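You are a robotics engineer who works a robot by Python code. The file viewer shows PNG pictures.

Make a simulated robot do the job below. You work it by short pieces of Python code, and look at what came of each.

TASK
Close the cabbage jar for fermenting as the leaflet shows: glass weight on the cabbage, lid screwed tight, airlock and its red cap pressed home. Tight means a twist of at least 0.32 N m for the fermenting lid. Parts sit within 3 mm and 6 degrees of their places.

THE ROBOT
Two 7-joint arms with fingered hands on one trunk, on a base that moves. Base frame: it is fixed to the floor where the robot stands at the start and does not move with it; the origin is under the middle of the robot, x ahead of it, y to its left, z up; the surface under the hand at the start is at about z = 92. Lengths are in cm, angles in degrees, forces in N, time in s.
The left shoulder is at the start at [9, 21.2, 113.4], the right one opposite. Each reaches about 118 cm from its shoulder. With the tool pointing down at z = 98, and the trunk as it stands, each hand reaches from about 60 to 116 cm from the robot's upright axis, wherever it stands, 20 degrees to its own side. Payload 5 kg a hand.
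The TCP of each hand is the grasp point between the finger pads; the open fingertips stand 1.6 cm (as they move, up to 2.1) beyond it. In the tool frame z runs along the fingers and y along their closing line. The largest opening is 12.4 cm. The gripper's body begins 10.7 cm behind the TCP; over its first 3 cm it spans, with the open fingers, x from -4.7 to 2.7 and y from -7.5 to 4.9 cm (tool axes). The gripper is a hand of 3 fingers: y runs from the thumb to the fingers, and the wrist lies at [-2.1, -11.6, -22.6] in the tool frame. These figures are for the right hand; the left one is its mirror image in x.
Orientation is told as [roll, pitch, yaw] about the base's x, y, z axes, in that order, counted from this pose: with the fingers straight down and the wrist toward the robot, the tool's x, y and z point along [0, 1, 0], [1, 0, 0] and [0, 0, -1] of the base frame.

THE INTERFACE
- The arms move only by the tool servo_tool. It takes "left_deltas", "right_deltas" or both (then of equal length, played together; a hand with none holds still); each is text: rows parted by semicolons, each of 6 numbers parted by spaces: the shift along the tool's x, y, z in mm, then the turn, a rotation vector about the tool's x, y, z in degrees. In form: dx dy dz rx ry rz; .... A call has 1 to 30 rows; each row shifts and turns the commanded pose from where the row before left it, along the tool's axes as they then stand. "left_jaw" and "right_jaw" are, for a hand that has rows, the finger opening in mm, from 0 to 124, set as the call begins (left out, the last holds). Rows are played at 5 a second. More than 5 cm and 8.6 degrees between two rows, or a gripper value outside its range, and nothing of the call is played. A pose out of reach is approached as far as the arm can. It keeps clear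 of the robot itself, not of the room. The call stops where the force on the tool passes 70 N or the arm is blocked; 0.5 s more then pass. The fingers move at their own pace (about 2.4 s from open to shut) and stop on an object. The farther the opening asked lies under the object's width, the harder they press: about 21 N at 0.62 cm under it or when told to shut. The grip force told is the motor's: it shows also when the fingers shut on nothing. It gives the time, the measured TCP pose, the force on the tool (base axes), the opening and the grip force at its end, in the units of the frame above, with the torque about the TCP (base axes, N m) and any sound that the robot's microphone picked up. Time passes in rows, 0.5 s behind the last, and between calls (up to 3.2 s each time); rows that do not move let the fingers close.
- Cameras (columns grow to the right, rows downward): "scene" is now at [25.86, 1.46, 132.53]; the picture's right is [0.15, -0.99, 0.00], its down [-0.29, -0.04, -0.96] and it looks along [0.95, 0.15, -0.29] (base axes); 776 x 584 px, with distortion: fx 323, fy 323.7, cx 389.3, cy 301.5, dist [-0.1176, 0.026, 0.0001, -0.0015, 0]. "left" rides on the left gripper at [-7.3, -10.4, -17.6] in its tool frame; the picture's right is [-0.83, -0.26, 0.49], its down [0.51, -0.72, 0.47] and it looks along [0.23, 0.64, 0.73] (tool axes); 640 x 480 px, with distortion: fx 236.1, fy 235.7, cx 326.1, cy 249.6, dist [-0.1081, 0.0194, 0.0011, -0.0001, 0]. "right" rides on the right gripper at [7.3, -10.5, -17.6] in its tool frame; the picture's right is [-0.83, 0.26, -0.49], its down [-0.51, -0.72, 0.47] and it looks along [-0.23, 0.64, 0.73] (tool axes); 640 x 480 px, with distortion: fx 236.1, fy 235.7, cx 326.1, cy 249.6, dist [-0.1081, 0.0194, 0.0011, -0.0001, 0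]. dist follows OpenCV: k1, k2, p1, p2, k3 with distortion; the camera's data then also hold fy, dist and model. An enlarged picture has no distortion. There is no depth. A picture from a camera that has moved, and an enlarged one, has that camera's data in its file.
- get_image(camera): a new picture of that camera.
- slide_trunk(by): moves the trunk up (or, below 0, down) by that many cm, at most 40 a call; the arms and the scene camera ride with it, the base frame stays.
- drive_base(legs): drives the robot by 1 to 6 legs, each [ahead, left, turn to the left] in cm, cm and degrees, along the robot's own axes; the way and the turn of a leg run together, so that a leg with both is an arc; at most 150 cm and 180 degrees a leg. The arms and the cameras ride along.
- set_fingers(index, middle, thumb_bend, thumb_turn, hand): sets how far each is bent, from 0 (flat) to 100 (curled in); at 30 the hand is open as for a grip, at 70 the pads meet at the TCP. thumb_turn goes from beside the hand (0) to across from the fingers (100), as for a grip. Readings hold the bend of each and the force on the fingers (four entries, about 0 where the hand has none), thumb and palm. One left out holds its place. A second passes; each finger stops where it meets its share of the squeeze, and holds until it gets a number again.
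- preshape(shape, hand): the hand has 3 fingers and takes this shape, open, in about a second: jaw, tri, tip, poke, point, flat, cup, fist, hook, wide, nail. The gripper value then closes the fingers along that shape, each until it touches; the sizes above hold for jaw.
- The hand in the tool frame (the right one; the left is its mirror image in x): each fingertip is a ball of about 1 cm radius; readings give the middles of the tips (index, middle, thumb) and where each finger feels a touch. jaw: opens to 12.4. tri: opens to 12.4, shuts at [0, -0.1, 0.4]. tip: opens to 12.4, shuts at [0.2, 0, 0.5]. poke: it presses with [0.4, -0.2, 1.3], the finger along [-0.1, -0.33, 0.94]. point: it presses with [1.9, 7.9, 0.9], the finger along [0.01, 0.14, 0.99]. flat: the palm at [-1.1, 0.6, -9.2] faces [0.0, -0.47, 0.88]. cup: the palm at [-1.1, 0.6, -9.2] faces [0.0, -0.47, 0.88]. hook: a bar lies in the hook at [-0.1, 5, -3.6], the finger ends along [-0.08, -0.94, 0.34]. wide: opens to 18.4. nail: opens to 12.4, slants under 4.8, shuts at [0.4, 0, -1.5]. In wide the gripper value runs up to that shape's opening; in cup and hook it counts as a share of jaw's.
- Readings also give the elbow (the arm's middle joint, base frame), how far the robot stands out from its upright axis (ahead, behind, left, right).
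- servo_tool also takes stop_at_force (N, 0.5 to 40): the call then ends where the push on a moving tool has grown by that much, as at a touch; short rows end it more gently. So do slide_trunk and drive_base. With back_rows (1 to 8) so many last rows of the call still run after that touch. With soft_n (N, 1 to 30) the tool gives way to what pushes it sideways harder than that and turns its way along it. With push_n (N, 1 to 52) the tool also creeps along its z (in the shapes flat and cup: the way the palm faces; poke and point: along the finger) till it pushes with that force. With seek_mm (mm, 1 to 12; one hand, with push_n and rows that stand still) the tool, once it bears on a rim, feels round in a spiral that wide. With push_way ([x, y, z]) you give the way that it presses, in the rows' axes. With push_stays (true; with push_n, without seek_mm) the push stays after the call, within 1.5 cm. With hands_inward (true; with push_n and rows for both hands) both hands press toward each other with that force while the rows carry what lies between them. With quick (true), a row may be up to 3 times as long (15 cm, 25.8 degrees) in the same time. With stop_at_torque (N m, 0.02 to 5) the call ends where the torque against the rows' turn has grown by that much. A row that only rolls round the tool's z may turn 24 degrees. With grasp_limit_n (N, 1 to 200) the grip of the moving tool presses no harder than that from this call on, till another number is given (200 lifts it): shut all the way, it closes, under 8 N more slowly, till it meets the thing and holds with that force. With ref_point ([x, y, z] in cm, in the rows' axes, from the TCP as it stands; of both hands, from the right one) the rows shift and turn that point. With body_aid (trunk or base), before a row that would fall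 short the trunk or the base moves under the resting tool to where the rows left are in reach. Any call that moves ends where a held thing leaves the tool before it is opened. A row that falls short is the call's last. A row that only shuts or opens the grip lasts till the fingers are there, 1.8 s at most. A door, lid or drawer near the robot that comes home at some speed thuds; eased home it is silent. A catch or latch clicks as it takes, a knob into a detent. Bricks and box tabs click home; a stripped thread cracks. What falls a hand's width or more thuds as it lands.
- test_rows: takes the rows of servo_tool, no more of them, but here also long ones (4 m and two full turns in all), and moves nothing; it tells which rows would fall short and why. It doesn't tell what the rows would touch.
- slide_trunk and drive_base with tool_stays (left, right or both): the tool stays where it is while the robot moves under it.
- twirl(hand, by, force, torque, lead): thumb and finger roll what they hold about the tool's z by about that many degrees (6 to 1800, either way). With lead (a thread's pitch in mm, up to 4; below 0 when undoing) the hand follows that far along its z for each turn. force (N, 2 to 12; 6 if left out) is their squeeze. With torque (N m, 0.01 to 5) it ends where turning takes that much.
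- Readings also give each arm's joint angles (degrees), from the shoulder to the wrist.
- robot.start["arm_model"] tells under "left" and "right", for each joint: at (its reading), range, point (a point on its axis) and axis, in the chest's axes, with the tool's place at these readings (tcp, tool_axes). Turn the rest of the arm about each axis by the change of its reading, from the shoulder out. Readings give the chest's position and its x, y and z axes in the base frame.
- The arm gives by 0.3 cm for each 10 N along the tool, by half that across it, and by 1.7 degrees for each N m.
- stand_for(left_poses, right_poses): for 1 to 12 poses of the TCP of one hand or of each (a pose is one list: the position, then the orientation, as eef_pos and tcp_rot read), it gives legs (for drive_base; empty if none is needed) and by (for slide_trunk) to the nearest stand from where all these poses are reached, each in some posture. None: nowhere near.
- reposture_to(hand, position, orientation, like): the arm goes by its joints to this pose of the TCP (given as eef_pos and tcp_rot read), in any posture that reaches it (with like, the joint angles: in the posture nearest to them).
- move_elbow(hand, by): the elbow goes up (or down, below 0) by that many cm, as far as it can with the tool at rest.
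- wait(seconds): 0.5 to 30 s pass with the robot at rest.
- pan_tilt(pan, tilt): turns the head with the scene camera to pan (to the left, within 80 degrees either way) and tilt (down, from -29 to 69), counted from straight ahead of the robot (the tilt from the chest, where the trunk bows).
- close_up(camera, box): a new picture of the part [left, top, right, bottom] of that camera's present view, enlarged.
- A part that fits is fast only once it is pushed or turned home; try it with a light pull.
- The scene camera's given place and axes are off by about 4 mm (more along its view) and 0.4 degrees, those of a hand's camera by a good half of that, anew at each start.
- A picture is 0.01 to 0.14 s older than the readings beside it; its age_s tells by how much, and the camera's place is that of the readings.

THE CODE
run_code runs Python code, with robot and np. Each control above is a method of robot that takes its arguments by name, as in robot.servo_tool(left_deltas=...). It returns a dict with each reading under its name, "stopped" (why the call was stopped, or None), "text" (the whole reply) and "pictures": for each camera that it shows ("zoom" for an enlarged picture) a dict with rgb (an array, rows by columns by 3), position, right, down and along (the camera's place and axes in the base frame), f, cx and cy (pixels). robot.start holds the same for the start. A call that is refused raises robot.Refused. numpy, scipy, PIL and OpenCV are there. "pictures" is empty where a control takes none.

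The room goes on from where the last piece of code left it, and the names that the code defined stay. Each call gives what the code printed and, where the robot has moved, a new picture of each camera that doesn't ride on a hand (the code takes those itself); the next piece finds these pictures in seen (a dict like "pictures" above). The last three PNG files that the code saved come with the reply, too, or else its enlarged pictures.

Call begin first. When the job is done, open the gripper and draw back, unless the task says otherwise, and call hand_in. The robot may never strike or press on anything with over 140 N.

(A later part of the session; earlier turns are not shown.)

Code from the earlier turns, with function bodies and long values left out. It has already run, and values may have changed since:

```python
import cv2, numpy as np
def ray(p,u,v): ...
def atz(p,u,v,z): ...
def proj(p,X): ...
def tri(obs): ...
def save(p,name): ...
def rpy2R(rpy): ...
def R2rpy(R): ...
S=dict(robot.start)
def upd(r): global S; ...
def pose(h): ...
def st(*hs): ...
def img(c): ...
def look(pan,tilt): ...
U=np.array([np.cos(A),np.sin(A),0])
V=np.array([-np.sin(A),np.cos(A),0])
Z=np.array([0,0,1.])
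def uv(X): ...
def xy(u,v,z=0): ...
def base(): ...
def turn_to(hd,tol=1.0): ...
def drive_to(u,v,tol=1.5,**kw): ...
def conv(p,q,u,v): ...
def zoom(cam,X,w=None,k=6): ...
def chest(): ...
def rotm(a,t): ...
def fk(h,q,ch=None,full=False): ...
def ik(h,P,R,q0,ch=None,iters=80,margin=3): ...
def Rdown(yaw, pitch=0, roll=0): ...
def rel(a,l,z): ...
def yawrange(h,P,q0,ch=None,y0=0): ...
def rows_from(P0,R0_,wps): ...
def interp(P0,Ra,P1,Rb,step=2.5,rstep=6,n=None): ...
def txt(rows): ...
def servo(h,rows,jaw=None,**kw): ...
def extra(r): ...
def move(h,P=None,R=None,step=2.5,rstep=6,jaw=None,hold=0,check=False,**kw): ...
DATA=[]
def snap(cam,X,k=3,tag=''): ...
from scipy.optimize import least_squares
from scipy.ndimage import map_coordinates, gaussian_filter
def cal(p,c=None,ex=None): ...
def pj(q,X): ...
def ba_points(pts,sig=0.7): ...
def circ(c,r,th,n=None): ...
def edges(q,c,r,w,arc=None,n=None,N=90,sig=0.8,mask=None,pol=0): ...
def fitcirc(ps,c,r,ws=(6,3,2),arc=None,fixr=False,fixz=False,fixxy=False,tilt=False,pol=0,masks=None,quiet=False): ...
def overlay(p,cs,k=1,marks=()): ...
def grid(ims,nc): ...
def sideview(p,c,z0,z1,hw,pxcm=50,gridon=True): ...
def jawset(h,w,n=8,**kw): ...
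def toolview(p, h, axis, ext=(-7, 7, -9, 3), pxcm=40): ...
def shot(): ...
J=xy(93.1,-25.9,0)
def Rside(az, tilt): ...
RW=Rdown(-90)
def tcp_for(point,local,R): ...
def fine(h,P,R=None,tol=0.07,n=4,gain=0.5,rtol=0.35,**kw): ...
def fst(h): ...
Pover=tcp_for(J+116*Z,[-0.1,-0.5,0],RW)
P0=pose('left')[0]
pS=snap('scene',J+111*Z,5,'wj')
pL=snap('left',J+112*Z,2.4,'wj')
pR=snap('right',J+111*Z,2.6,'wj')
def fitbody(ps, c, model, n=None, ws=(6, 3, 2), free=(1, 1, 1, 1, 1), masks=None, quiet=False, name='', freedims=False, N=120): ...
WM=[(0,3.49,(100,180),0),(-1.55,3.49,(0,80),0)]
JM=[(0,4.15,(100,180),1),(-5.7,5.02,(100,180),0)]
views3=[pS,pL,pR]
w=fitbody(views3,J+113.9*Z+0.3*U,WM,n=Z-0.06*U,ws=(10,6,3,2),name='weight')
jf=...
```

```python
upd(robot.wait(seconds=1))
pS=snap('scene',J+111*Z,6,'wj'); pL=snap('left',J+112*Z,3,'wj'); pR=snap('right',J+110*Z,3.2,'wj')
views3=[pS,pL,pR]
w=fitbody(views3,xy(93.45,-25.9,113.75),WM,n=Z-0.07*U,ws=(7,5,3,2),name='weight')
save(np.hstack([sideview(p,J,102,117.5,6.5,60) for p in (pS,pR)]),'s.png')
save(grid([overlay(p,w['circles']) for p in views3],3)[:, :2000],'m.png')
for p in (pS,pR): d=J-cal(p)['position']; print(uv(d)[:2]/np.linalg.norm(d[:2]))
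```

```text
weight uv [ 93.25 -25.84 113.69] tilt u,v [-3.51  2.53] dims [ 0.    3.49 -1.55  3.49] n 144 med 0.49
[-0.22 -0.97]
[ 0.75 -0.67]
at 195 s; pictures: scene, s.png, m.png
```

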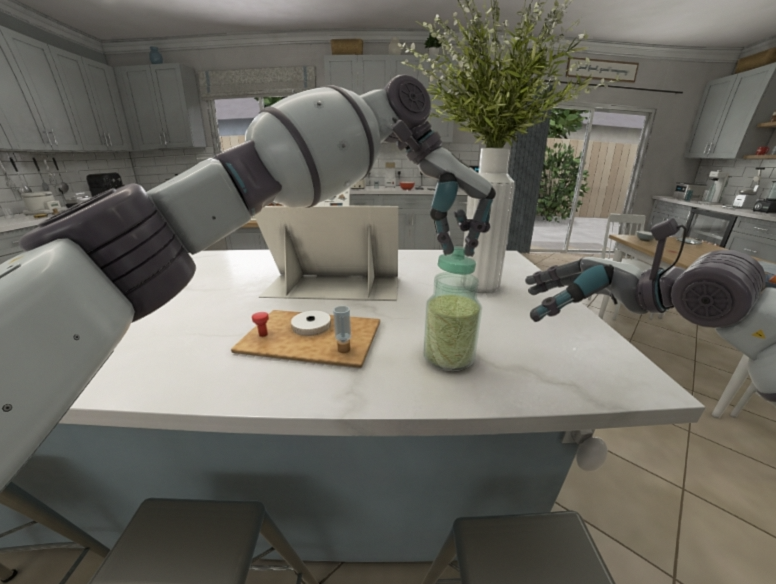

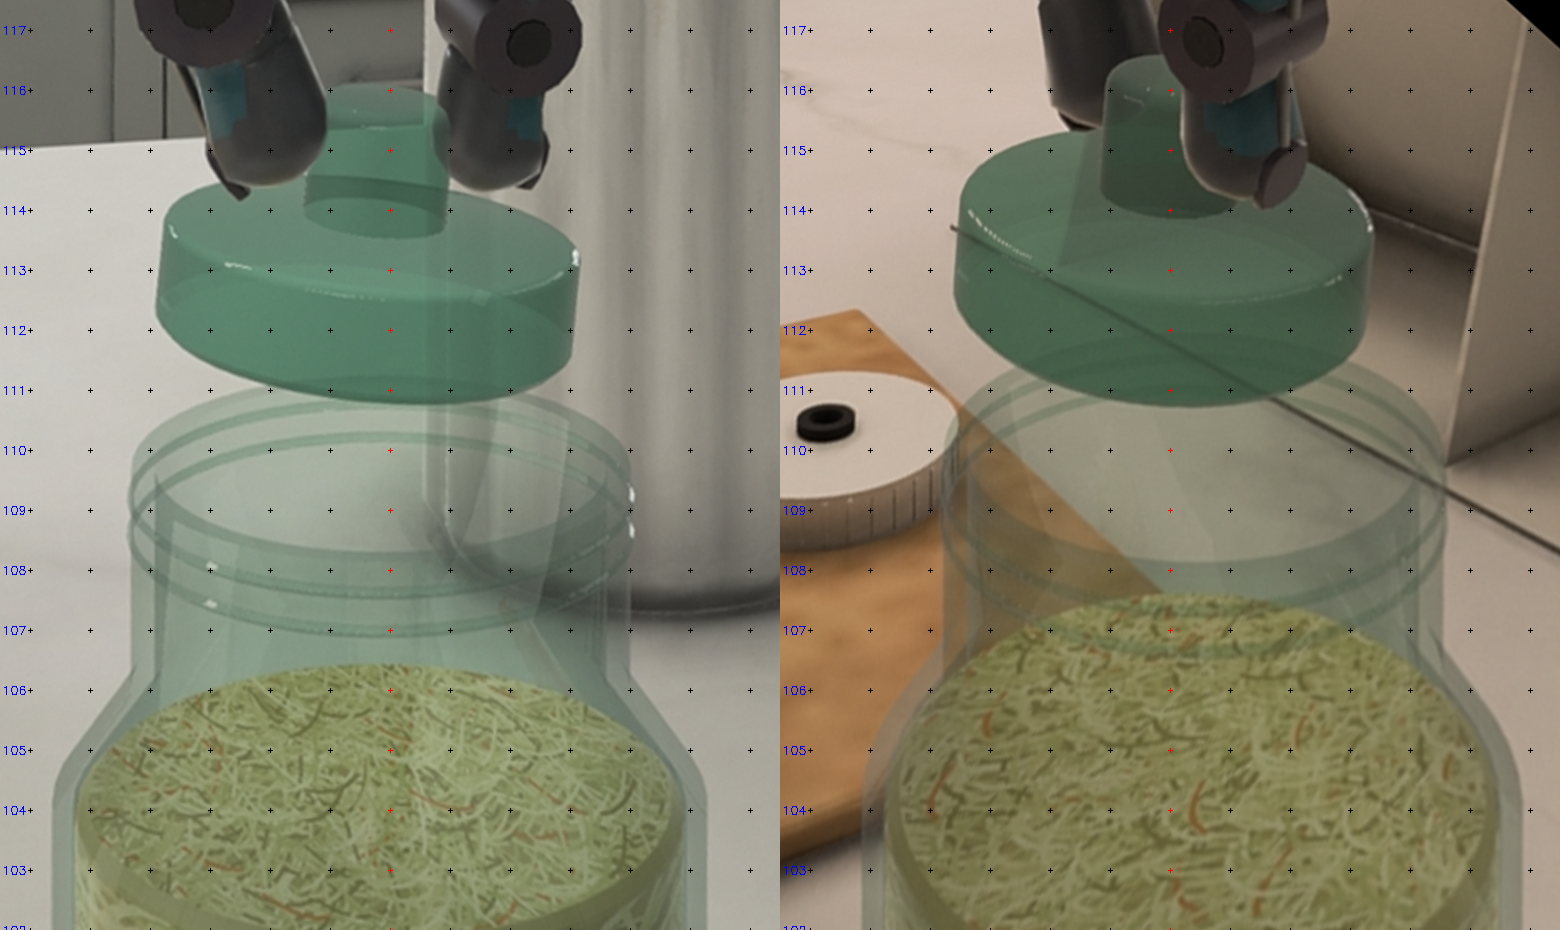

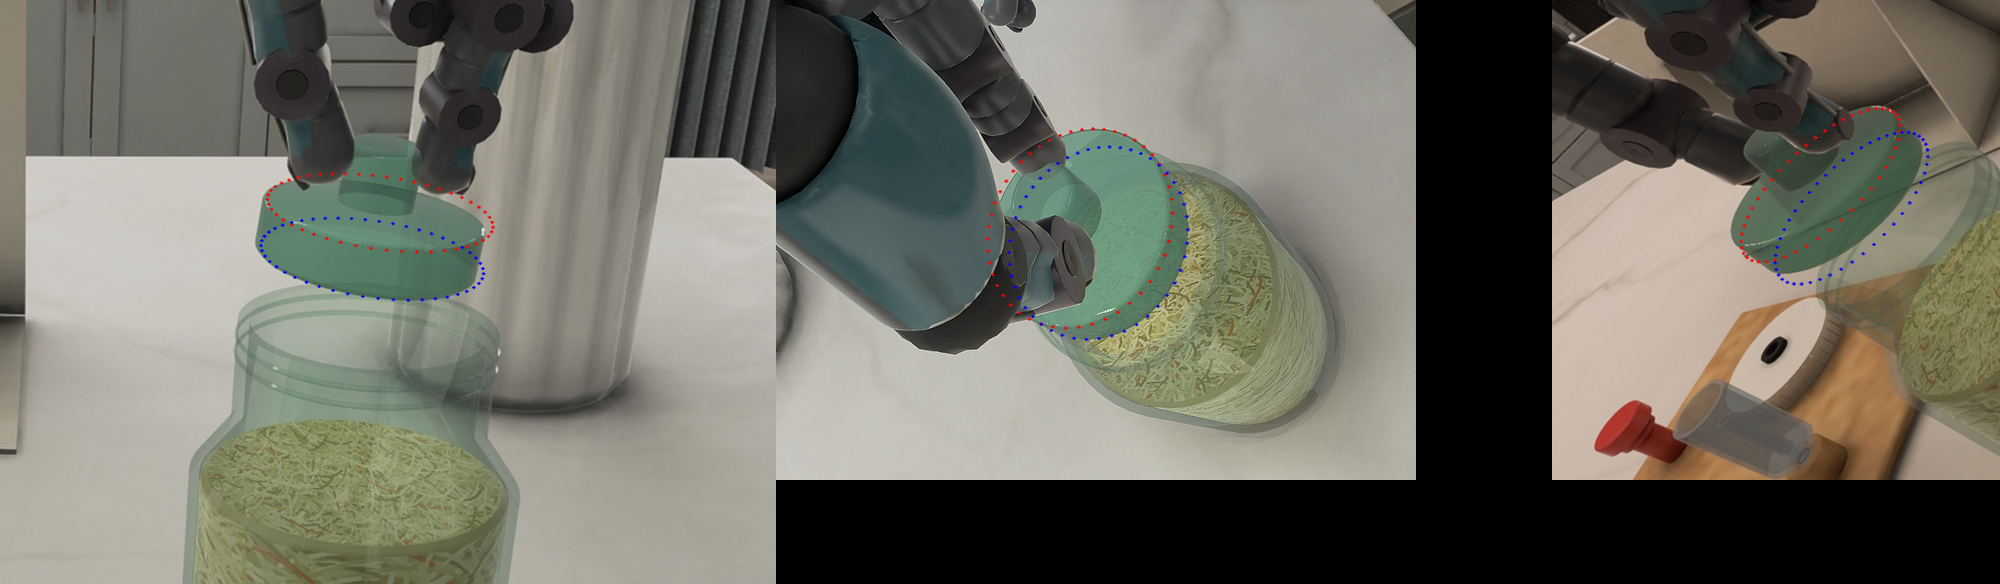

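```python
def silh(p,c,r,z0,z1,w=0.6,pxcm=50,pol=0):
    q=cal(p); d=np.array(c,float)-q['position']; d[2]=0; D=np.linalg.norm(d); d/=D; e=np.cross(d,Z)
    rp=r/np.sqrt(1-r*r/D/D); hw=rp+w+0.5
    xs=np.arange(-hw,hw,1/pxcm); zs=np.arange(z0,z1,0.05); X,Zz=np.meshgrid(xs,zs)
    a=pj(q,np.array([c[0],c[1],0])+X.reshape(-1,1)*e+Zz.reshape(-1,1)*Z).reshape(X.shape+(2,)).astype(np.float32)
    im=cv2.remap(q['rgb'].astype(np.float32),a[...,0],a[...,1],cv2.INTER_CUBIC)
    g=np.gradient(gaussian_filter(np.median(im,0),(1.0,0)),axis=0); out=[]
    for sgn in (-1,1):
        gg=np.linalg.norm(g,axis=1) if pol==0 else np.maximum(pol*sgn*g.sum(1),0)
        m=np.abs(xs-sgn*rp)<w; j=np.where(m)[0][np.argmax(gg[m])]
        ww=np.maximum(gg[j-4:j+5]-0.6*gg[j],0); out.append((xs[j-4:j+5]*ww).sum()/ww.sum())
    half=(out[1]-out[0])/2
    return e,(out[0]+out[1])/2,half*D/np.hypot(D,half)
def axis_from(ps,c,r,z0,z1,**kw):
    E=[];b=[]
    for p in ps:
        e,m,rr=silh(p,c,r,z0,z1,**kw); E.append(e[:2]); b.append(m); print('  ',p['cam'],'e',uv(e)[:2],'off %.2f r %.2f'%(m,rr))
    E=np.array(E);b=np.array(b); s=np.linalg.lstsq(E,b,rcond=None)[0]
    c2=np.array(c,float).copy(); c2[:2]+=s; print('axis',uv(c2),'res',b-E@s); return c2
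Jall=[DATA[i] for i in (2,7,9,10)]+views3
axis_from(Jall,J,5.1,98,102,w=0.7)
save(np.hstack([sideview(p,J,92,113,8,25) for p in [DATA[7],DATA[9],DATA[10],DATA[12],pL]]),'s.png')
```

```text
scene e [-0.97  0.22] off -0.21 r 5.44
   left e [-0.86  0.51] off -0.22 r 5.36
   left e [-0.59  0.81] off -0.11 r 5.25
   right e [-0.98 -0.19] off -0.07 r 5.39
code39:12: RuntimeWarning: invalid value encountered in scalar divide
  ww=np.maximum(gg[j-4:j+5]-0.6*gg[j],0); out.append((xs[j-4:j+5]*ww).sum()/ww.sum())
   scene e [-0.97  0.22] off nan r nan
   left e [-0.59  0.81] off -0.27 r 5.36
   right e [-0.67 -0.75] off 0.35 r 5.40
axis [nan nan  0.] res [nan nan nan nan nan nan nan]
at 195 s; pictures: s.png
```

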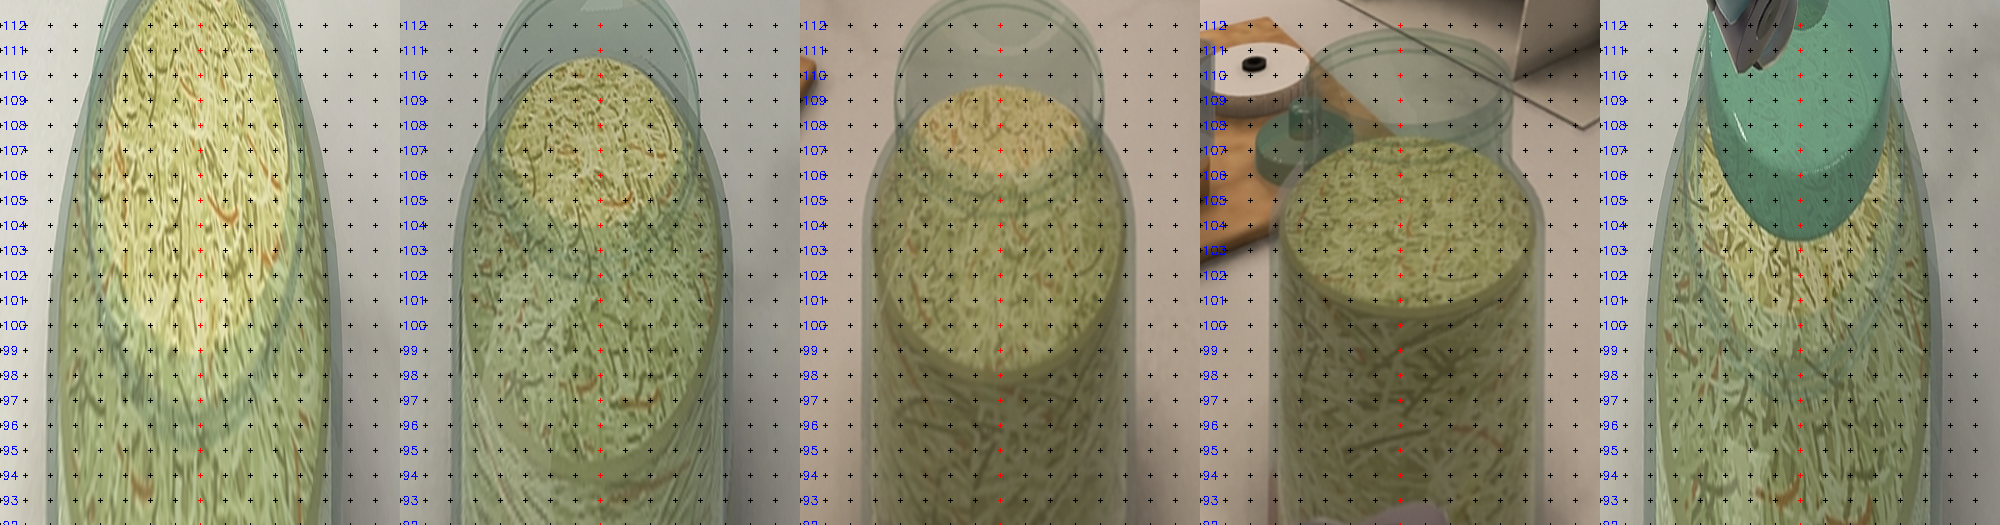

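```python
J=xy(93.22,-26.25,0)
Pt=pose('left')[0]+xy(-0.3,-0.44,-1.5)
move('left',Pt,RW,step=0.4,hold=2); fine('left',Pt,RW); fst('left')
def jarviews(zc=110,z0=103,z1=116.5,hw=5.5,px=60,ks=(6,3,3.2),tag='wj'):
    global pS,pL,pR
    pS=snap('scene',J+zc*Z,ks[0],tag); pL=snap('left',J+zc*Z,ks[1],tag); pR=snap('right',J+zc*Z,ks[2],tag)
    save(np.hstack([sideview(p,J,z0,z1,hw,px) for p in (pS,pR,pL)]),'s.png')
    for p in (pS,pR,pL): d=J-cal(p)['position']; d[2]=0; print(p['cam'],'e',uv(np.cross(d/np.linalg.norm(d),Z))[:2],end='; ')
    print()
jarviews()
```

```text
left at uv [ 92.23 -26.37 114.79] err [-0.02  0.02 -0.06] roterr 0.3 F [ 0.23 -0.28 -2.7 ] []
left fine(0) [ 92.23 -26.37 114.79] err [-0.02  0.02 -0.06] roterr 0.3 F [ 0.23 -0.28 -2.7 ]
left [[-0.23, 1.42, 0.74], [1.26, -0.34, -5.66], [0.06, -2.38, 0.31]] [61.0, 93.0, 61.0, 100.0] ff [6.5, 0.0, 0.0, 0.0, 6.4, 0.1] touch [[-0.28, 0.81, 0.65], None, [-0.13, -1.45, 0.43]] g 5.7 w 2.24
scene e [-0.98  0.22]; right e [-0.67 -0.74]; left e [-0.61  0.79];
at 197 s; pictures: scene, s.png
```

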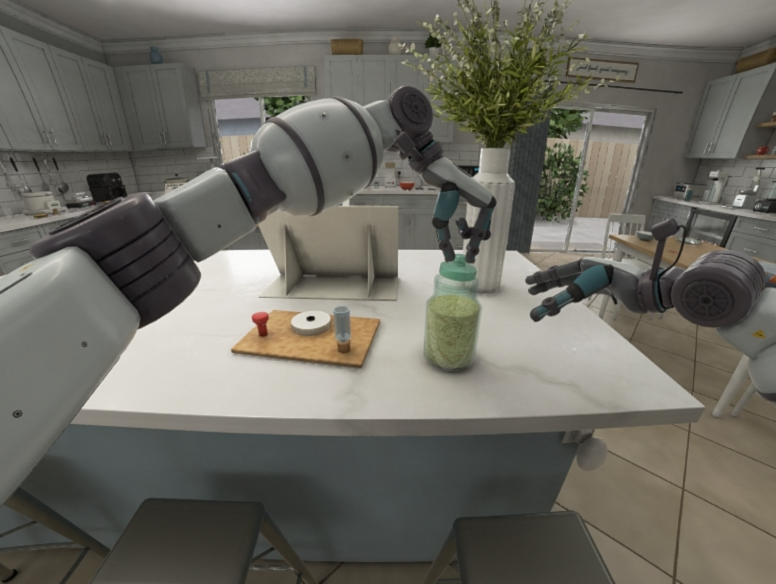

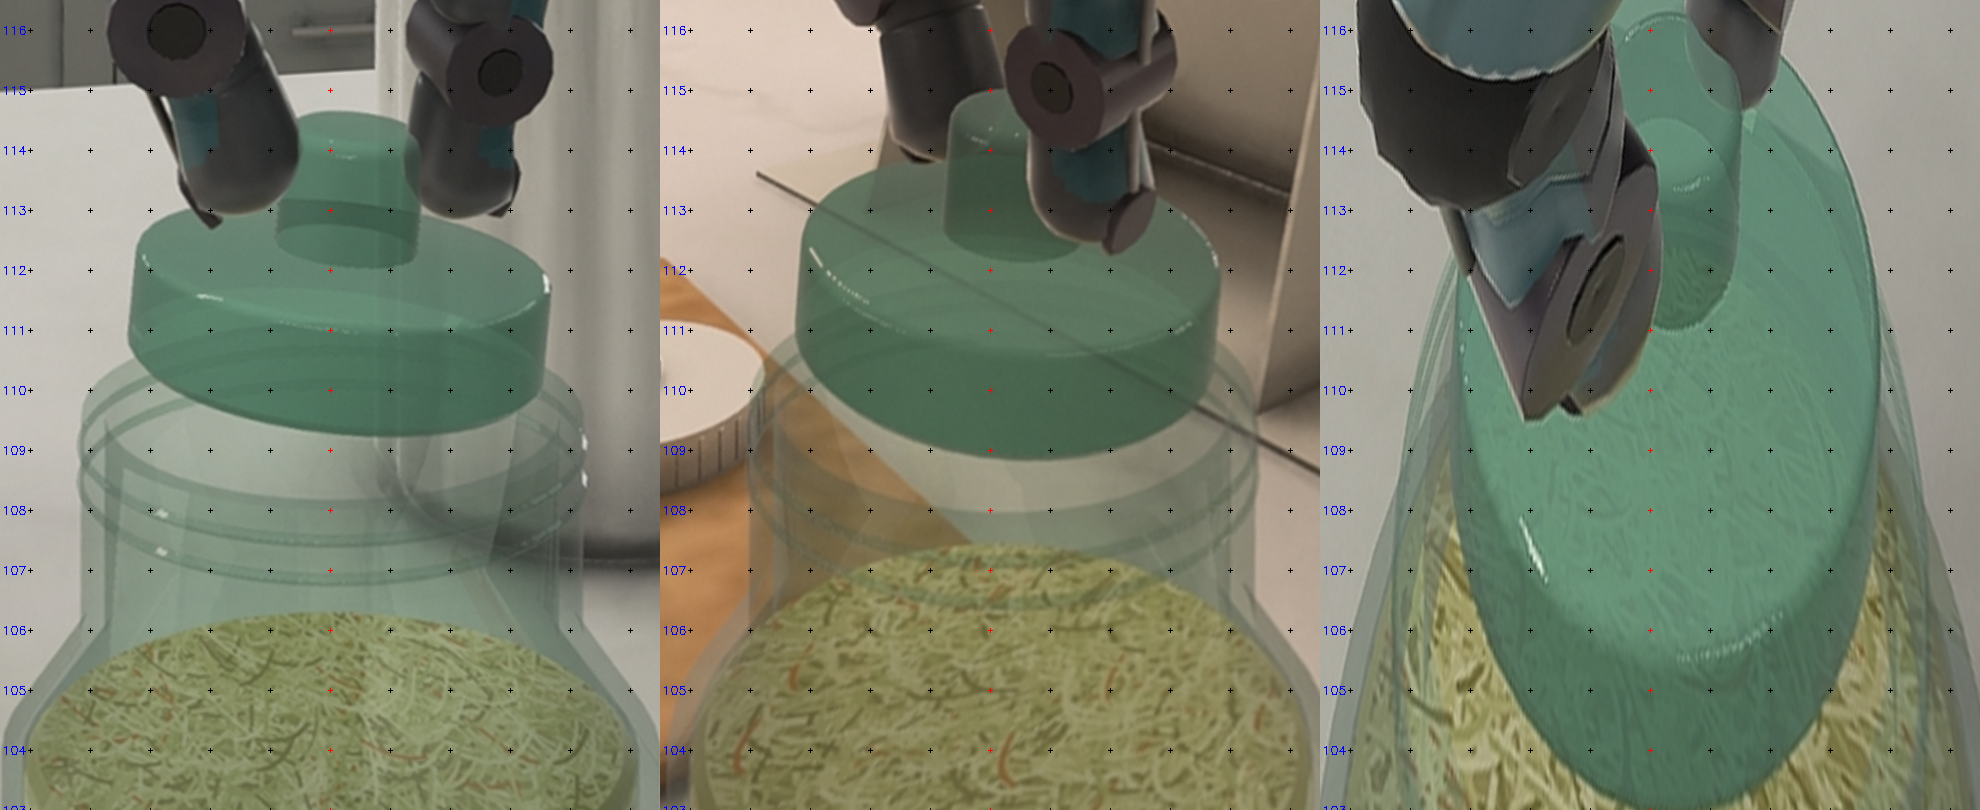

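```python
Pt=xy(92.33,-26.38,114.4)
move('left',Pt,RW,step=0.4,hold=2); fine('left',Pt,RW)
Pt=xy(92.33,-26.38,111.2)
r=move('left',Pt,RW,step=0.25,hold=2,stop_at_force=3); fst('left')
jarviews(zc=109,z0=102,z1=115.5)
```

```text
left at uv [ 92.34 -26.36 114.47] err [0.01 0.02 0.07] roterr 0.2 F [-0.23  0.28 -2.7 ] []
left fine(3) [ 92.3  -26.37 114.41] err [-0.03  0.01  0.01] roterr 0.2 F [ 0.89 -0.18 -2.5 ]
left at uv [ 92.4  -26.45 111.14] err [ 0.07 -0.07 -0.06] roterr 0.3 F [ 0.   0.  -2.2] []
left [[-0.23, 1.42, 0.74], [1.26, -0.34, -5.66], [-0.03, -2.31, 0.34]] [61.0, 93.0, 61.0, 100.0] ff [6.5, 0.0, 0.1, 0.0, 6.3, 0.0] touch [[-0.25, 0.73, 0.67], None, [-0.14, -1.54, 0.52]] g 6.8 w 2.24
scene e [-0.98  0.22]; right e [-0.67 -0.74]; left e [-0.61  0.79];
at 204 s; pictures: scene, s.png
```

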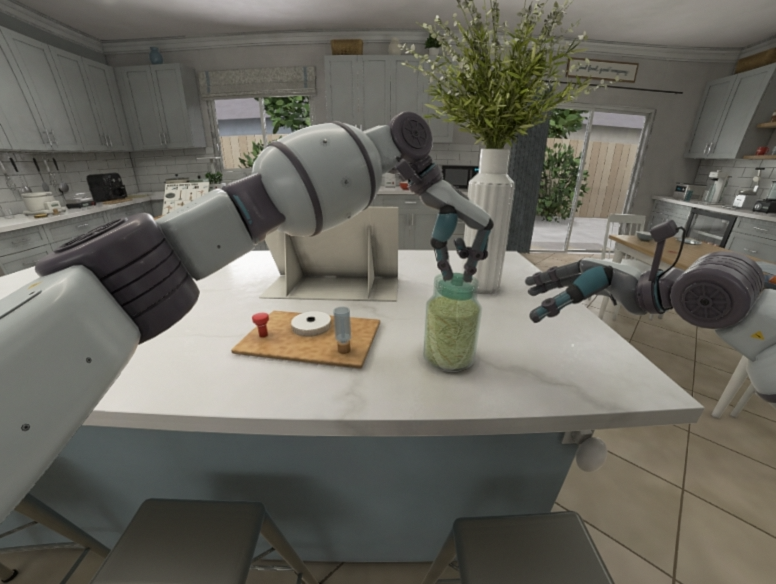

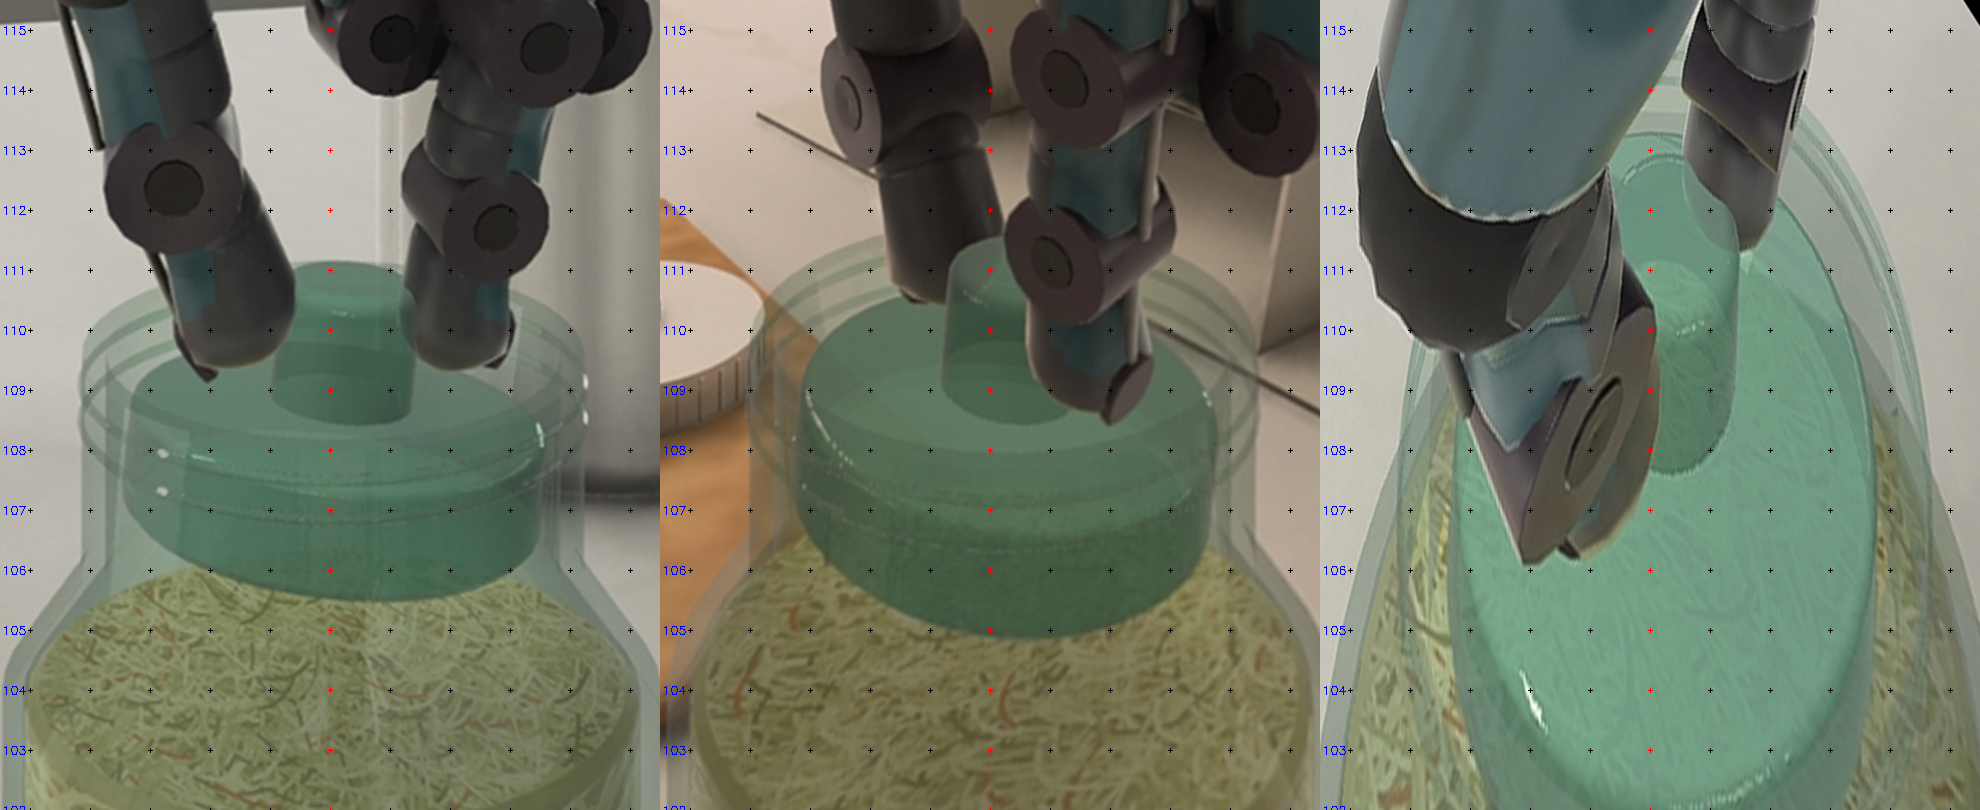

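```python
Pt=xy(92.36,-26.42,109.2)
r=move('left',Pt,RW,step=0.15,hold=2,stop_at_force=2.5); fst('left'); print(S.get('left_mean force'))
jarviews(zc=107.5,z0=100.5,z1=114)
```

```text
left at uv [ 92.24 -26.27 109.24] err [-0.12  0.15  0.04] roterr 0.4 F [-0.08 -0.92 -1.7 ] []
left [[-0.23, 1.42, 0.74], [1.26, -0.34, -5.66], [-0.03, -2.31, 0.34]] [61.0, 93.0, 61.0, 100.0] ff [6.4, 0.0, 0.1, 0.1, 6.2, 0.0] touch [[-0.22, 0.81, 0.65], None, [-0.06, -1.51, 0.43]] g 6.0 w 2.24
[0.12, 0.05, -1.92]
scene e [-0.98  0.22]; right e [-0.67 -0.74]; left e [-0.61  0.8 ];
at 207 s; pictures: scene, s.png
```

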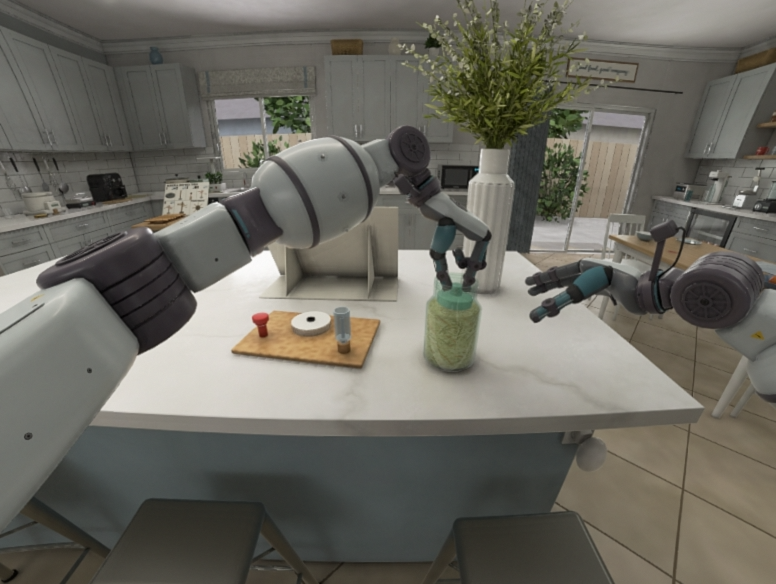

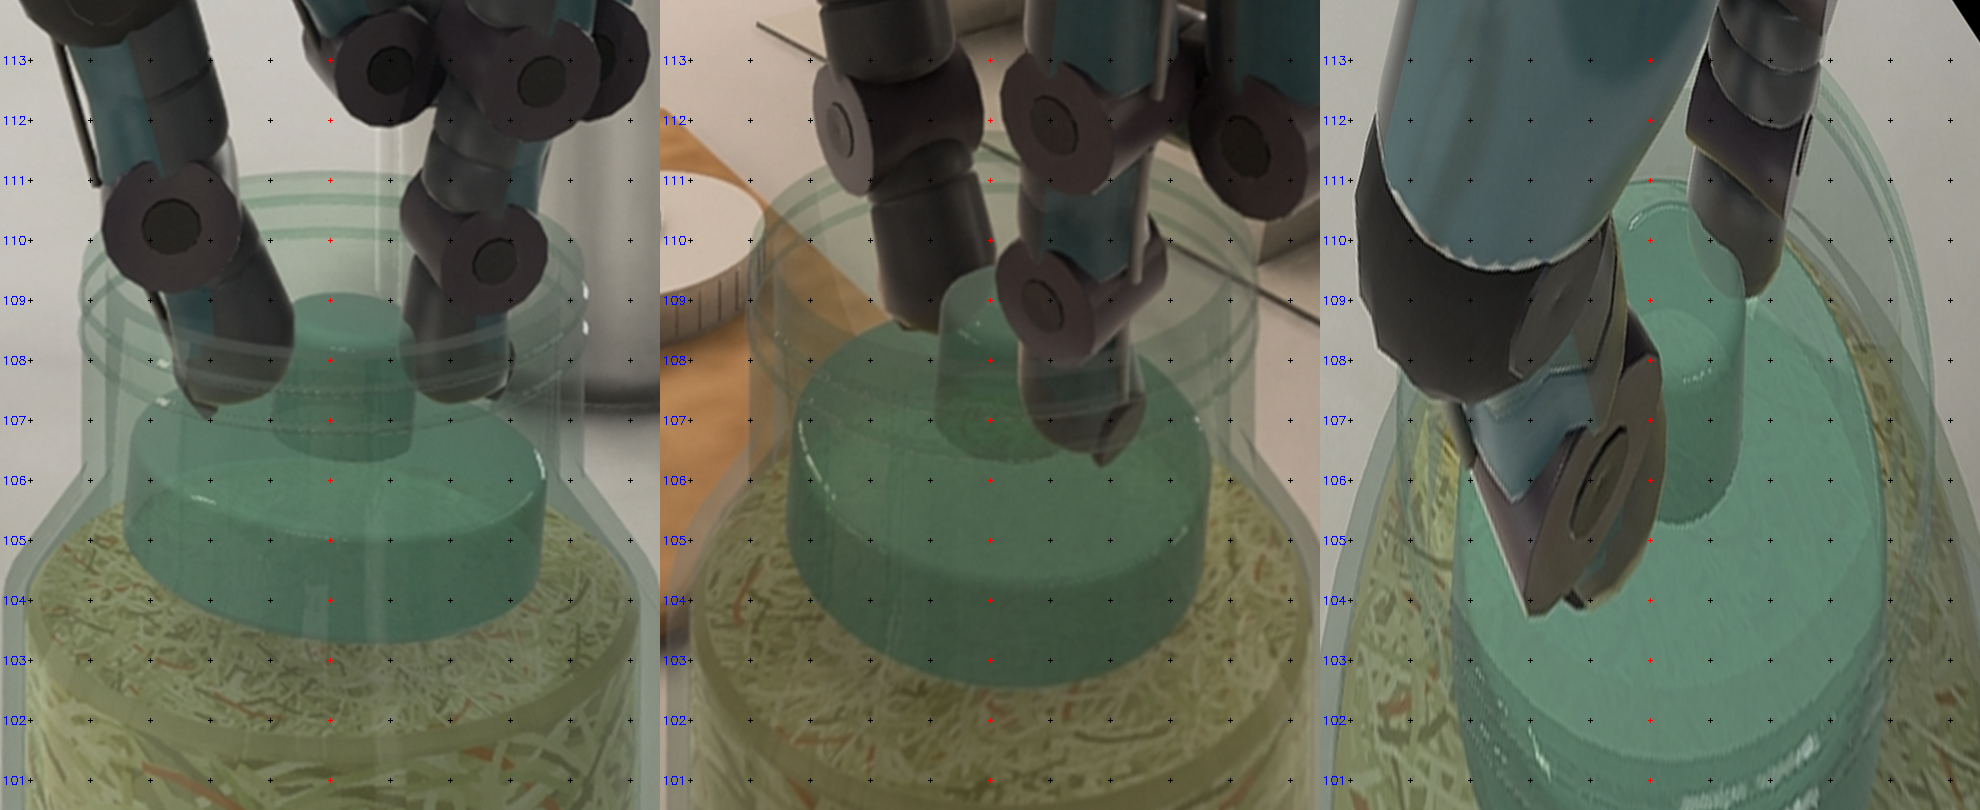

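```python
r=move('left',pose('left')[0]+xy(0.03,-0.06,-0.45),pose('left')[1],step=0.1,hold=3,stop_at_force=2.0); fst('left'); print(S.get('left_mean force'))
jarviews(zc=107.5,z0=100.5,z1=114)
```

```text
STOPPED stopped in row 6 (left hand): the force on the tool changed by as much as was asked; the commanded pose now lies on the row's line, as far along as the tool got
left at uv [ 92.42 -26.45 108.81] err [ 0.14 -0.12  0.02] roterr 0.3 F [ 0.91  0.55 -0.1 ] []
left [[-0.23, 1.42, 0.74], [1.26, -0.34, -5.66], [-0.03, -2.31, 0.34]] [61.0, 93.0, 61.0, 100.0] ff [6.5, 0.1, 0.1, 0.1, 6.7, 0.1] touch [[-0.26, 0.79, 0.65], None, [-0.05, -1.53, 0.44]] g 6.4 w 2.23
[0.12, 0.05, -1.92]
scene e [-0.98  0.22]; right e [-0.67 -0.74]; left e [-0.59  0.81];
at 209 s; pictures: scene, s.png
```

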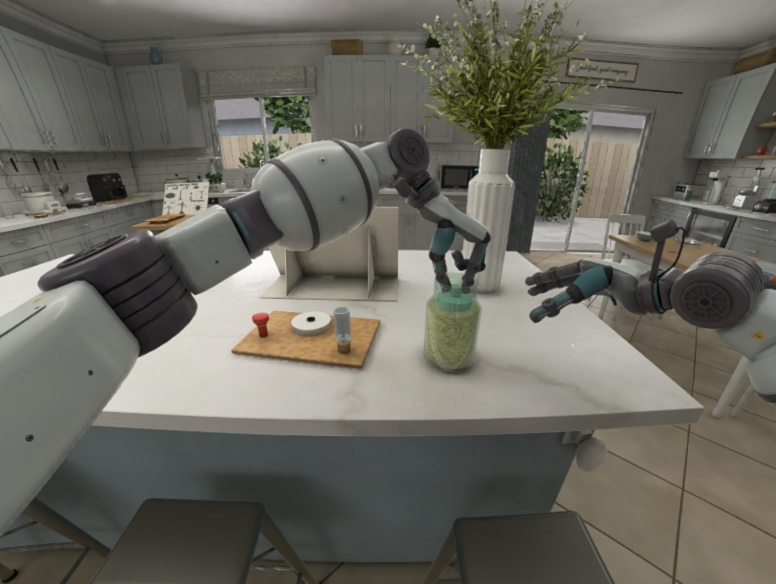

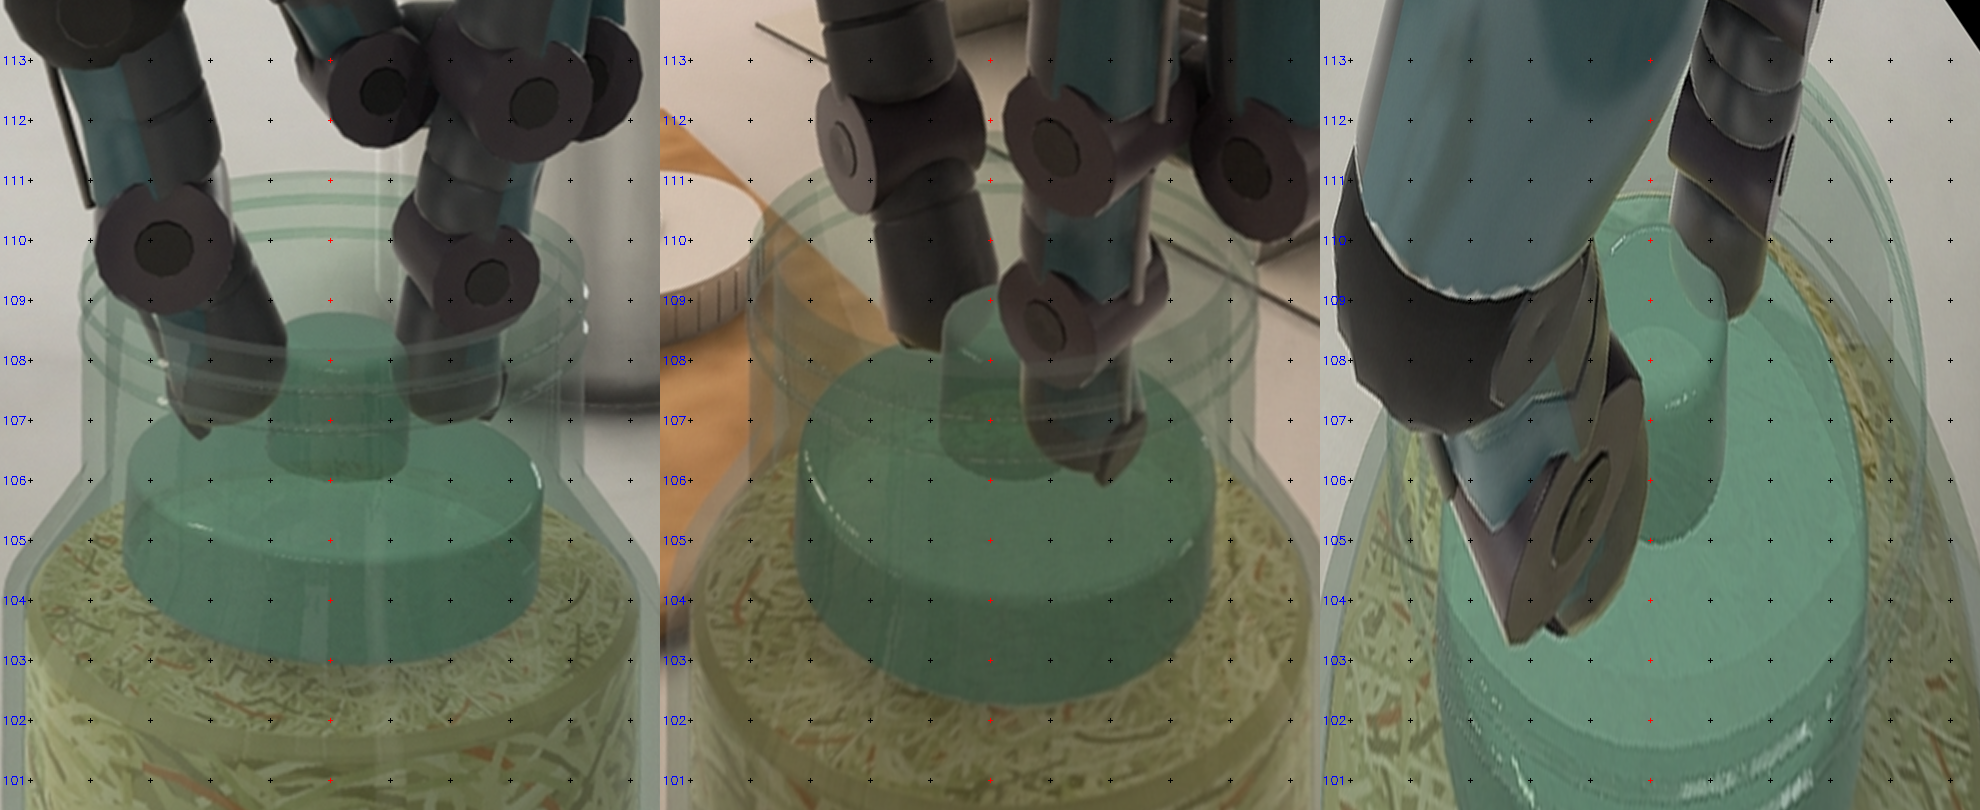

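```python
for tb in (61,60,59,58):
    r=upd(robot.set_fingers(thumb_bend=tb,hand='left')); fst('left'); print('   ',S.get('left_mean force'),extra(r))
r=move('left',pose('left')[0]+xy(-0.08,0,0.5),pose('left')[1],step=0.15,hold=2); fst('left')
jarviews(zc=107.5,z0=100.5,z1=114)
```

```text
left [[-0.3, 1.1, 0.7], [1.26, -0.34, -5.66], [-0.01, -2.75, 0.53]] [63.0, 93.0, 62.0, 100.0] ff [3.4, 0.0, 0.0, 0.1, 7.1, 0.0] touch [[-0.23, 0.44, 0.61], None, [0.17, -4.58, -1.19]] g 5.7 w 2.33
    [-2.35, -0.41, 0.25] []
left [[-0.39, 0.76, 0.58], [1.26, -0.34, -5.66], [0.05, -3.37, 0.46]] [66.0, 93.0, 58.0, 100.0] ff [0.9, 0.1, 0.0, 0.1, 4.8, 0.0] touch [[-0.23, -0.01, 0.58], None, [0.19, -4.92, -1.05]] g 2.8 w 2.55
    [-3.88, -0.96, 0.33] []
left [[-0.31, 1.11, 0.66], [1.26, -0.34, -5.66], [0.02, -2.65, 0.39]] [64.0, 93.0, 60.0, 100.0] ff [3.0, 0.0, 0.0, 0.1, 6.7, 0.0] touch [[-0.26, 0.36, 0.68], None, [0.07, -4.53, -1.1]] g 5.4 w 2.37
    [-2.45, -0.42, 1.59] []
left [[-0.33, 1.25, 0.73], [1.26, -0.34, -5.66], [0.03, -2.85, 0.43]] [64.0, 93.0, 60.0, 100.0] ff [1.0, 0.0, 0.0, 0.0, 3.5, 0.0] touch [[-0.2, 0.37, 0.69], None, [0.08, -4.53, -1.07]] g 2.3 w 2.65
    [-3.61, -0.86, 2.14] []
left at uv [ 92.35 -26.38 109.25] err [ 0.01 -0.02 -0.1 ] roterr 0.3 F [-0.63 -0.33 -0.1 ] []
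left [[-0.33, 1.25, 0.73], [1.26, -0.34, -5.66], [0.01, -3.2, 0.42]] [65.0, 93.0, 58.0, 100.0] ff [0.0, 0.0, 0.0, 0.0, 1.3, 0.0] touch [None, None, [0.21, -4.73, -0.68]] g 0.4 w 2.85
scene e [-0.98  0.22]; right e [-0.67 -0.74]; left e [-0.59  0.8 ];
at 214 s; pictures: scene, s.png
```

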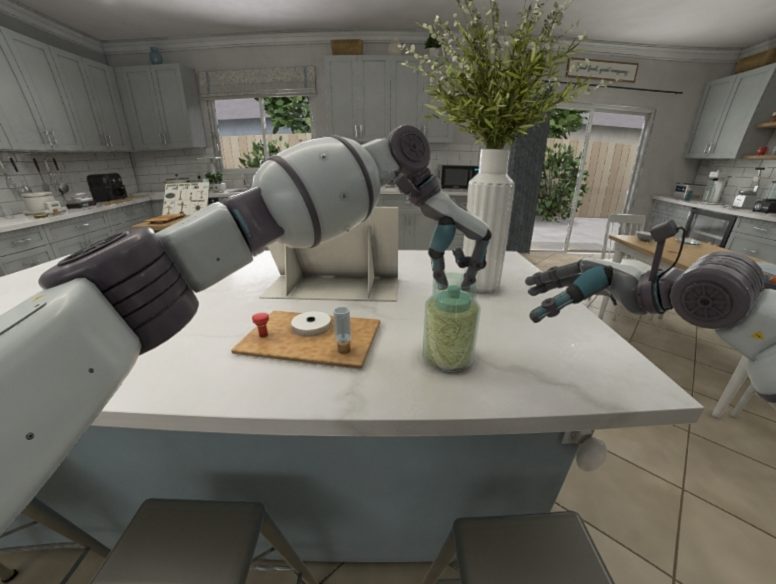

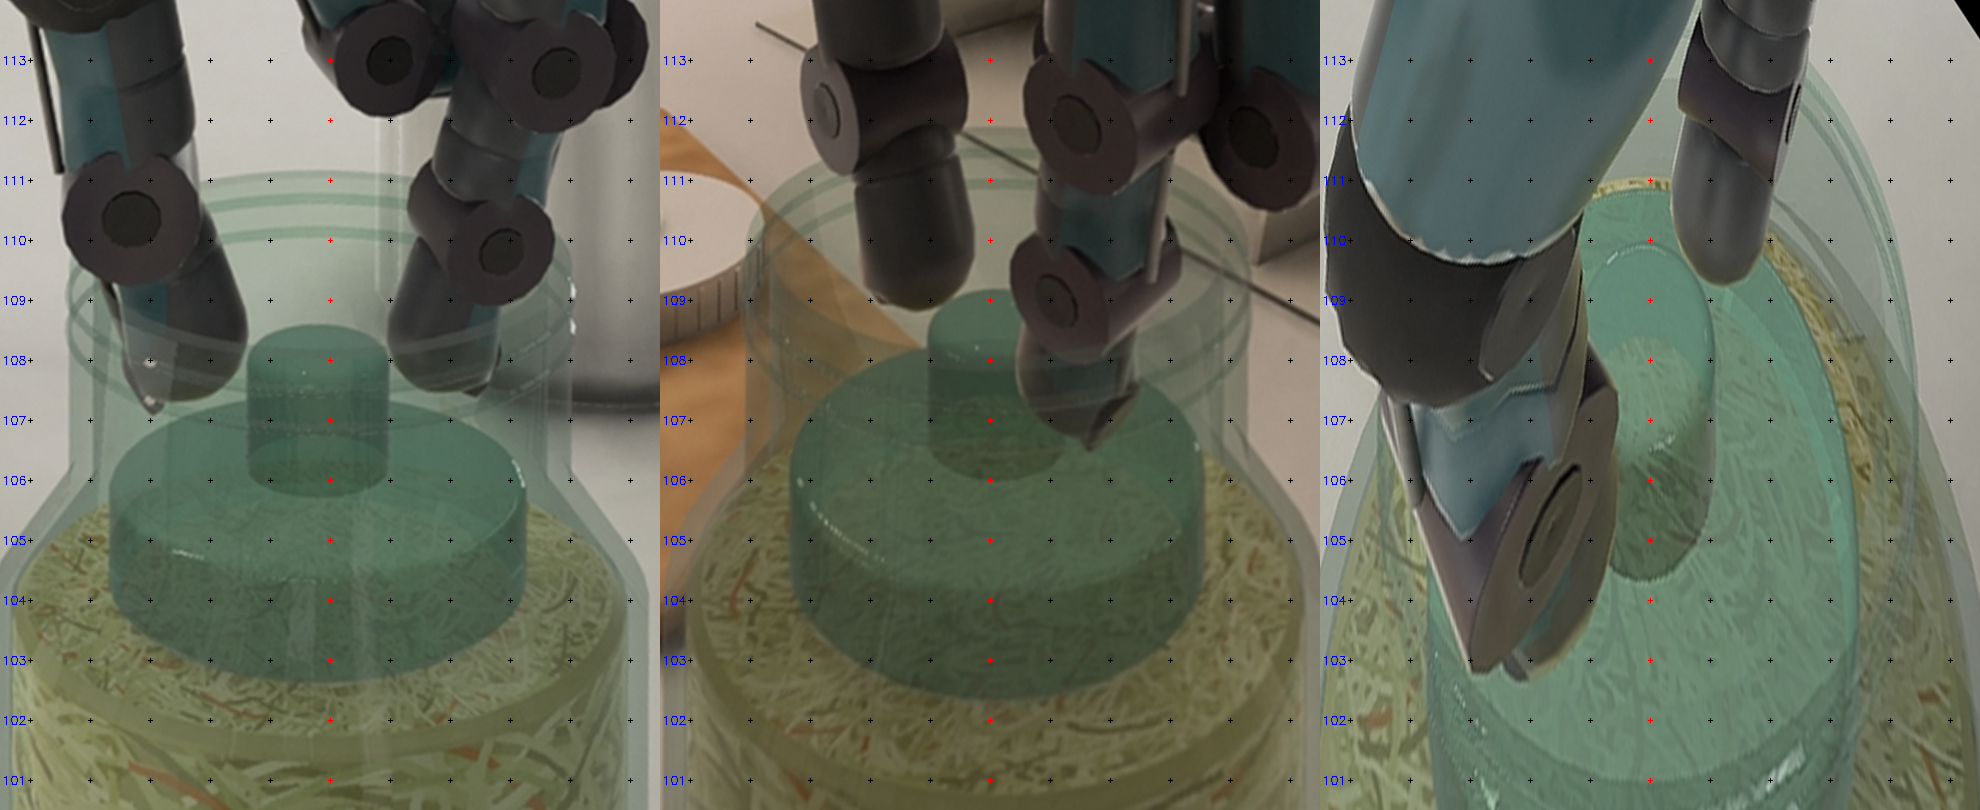

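```python
r=move('left',pose('left')[0]+xy(-0.05,0,1.5),pose('left')[1],step=0.2); fst('left')
r=move('left',pose('left')[0]+xy(0,0,10),RW,step=1.5,hold=2); fst('left')
pS=snap('scene',J+102*Z,4.5,'j'); pL=snap('left',J+104*Z,3,'j'); pR=snap('right',J+104*Z,2.4,'j')
J=axis_from([pS,pL,pR],xy(93.4,-26.25,0),5.45,98,102,w=0.25,pol=1)
Wc=axis_from([pS,pL,pR],J,3.5,104.7,105.4,w=0.3,pol=1)
save(np.hstack([sideview(p,J,99,112,6.5,50) for p in (pS,pR,pL)]),'s.png')
```

```text
left at uv [ 92.3  -26.45 110.81] err [ 0.01 -0.07  0.06] roterr 0.0 F [-0.32  0.31 -0.4 ] []
left [[-0.33, 1.25, 0.73], [1.26, -0.34, -5.66], [0.01, -3.2, 0.42]] [65.0, 93.0, 57.0, 100.0] ff [0.1, 0.1, 0.0, 0.0, 0.1, 0.1] touch [None, None, [0.21, -4.73, -0.68]] g 0.0 w 2.85
left at uv [ 92.39 -26.37 120.73] err [ 0.09  0.08 -0.08] roterr 0.4 F [ 0.32  0.   -0.1 ] []
left [[-0.33, 1.25, 0.73], [1.26, -0.34, -5.66], [0.01, -3.2, 0.42]] [65.0, 93.0, 57.0, 100.0] ff [0.0, 0.0, 0.0, 0.0, 0.1, 0.0] touch [None, None, [0.21, -4.73, -0.68]] g 0.0 w 2.85
   scene e [-0.98  0.22] off -0.03 r 5.47
   left e [-0.6  0.8] off -0.03 r 5.32
   right e [-0.67 -0.74] off 0.19 r 5.45
axis [ 93.34 -26.4    0.  ] res [-0.06  0.05  0.04]
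   scene e [-0.98  0.22] off -0.07 r 3.47
   left e [-0.61  0.79] off 0.01 r 3.42
   right e [-0.67 -0.74] off 0.07 r 3.46
axis [ 93.34 -26.45   0.  ] res [-0.06  0.05  0.04]
at 218 s; pictures: scene, s.png
```

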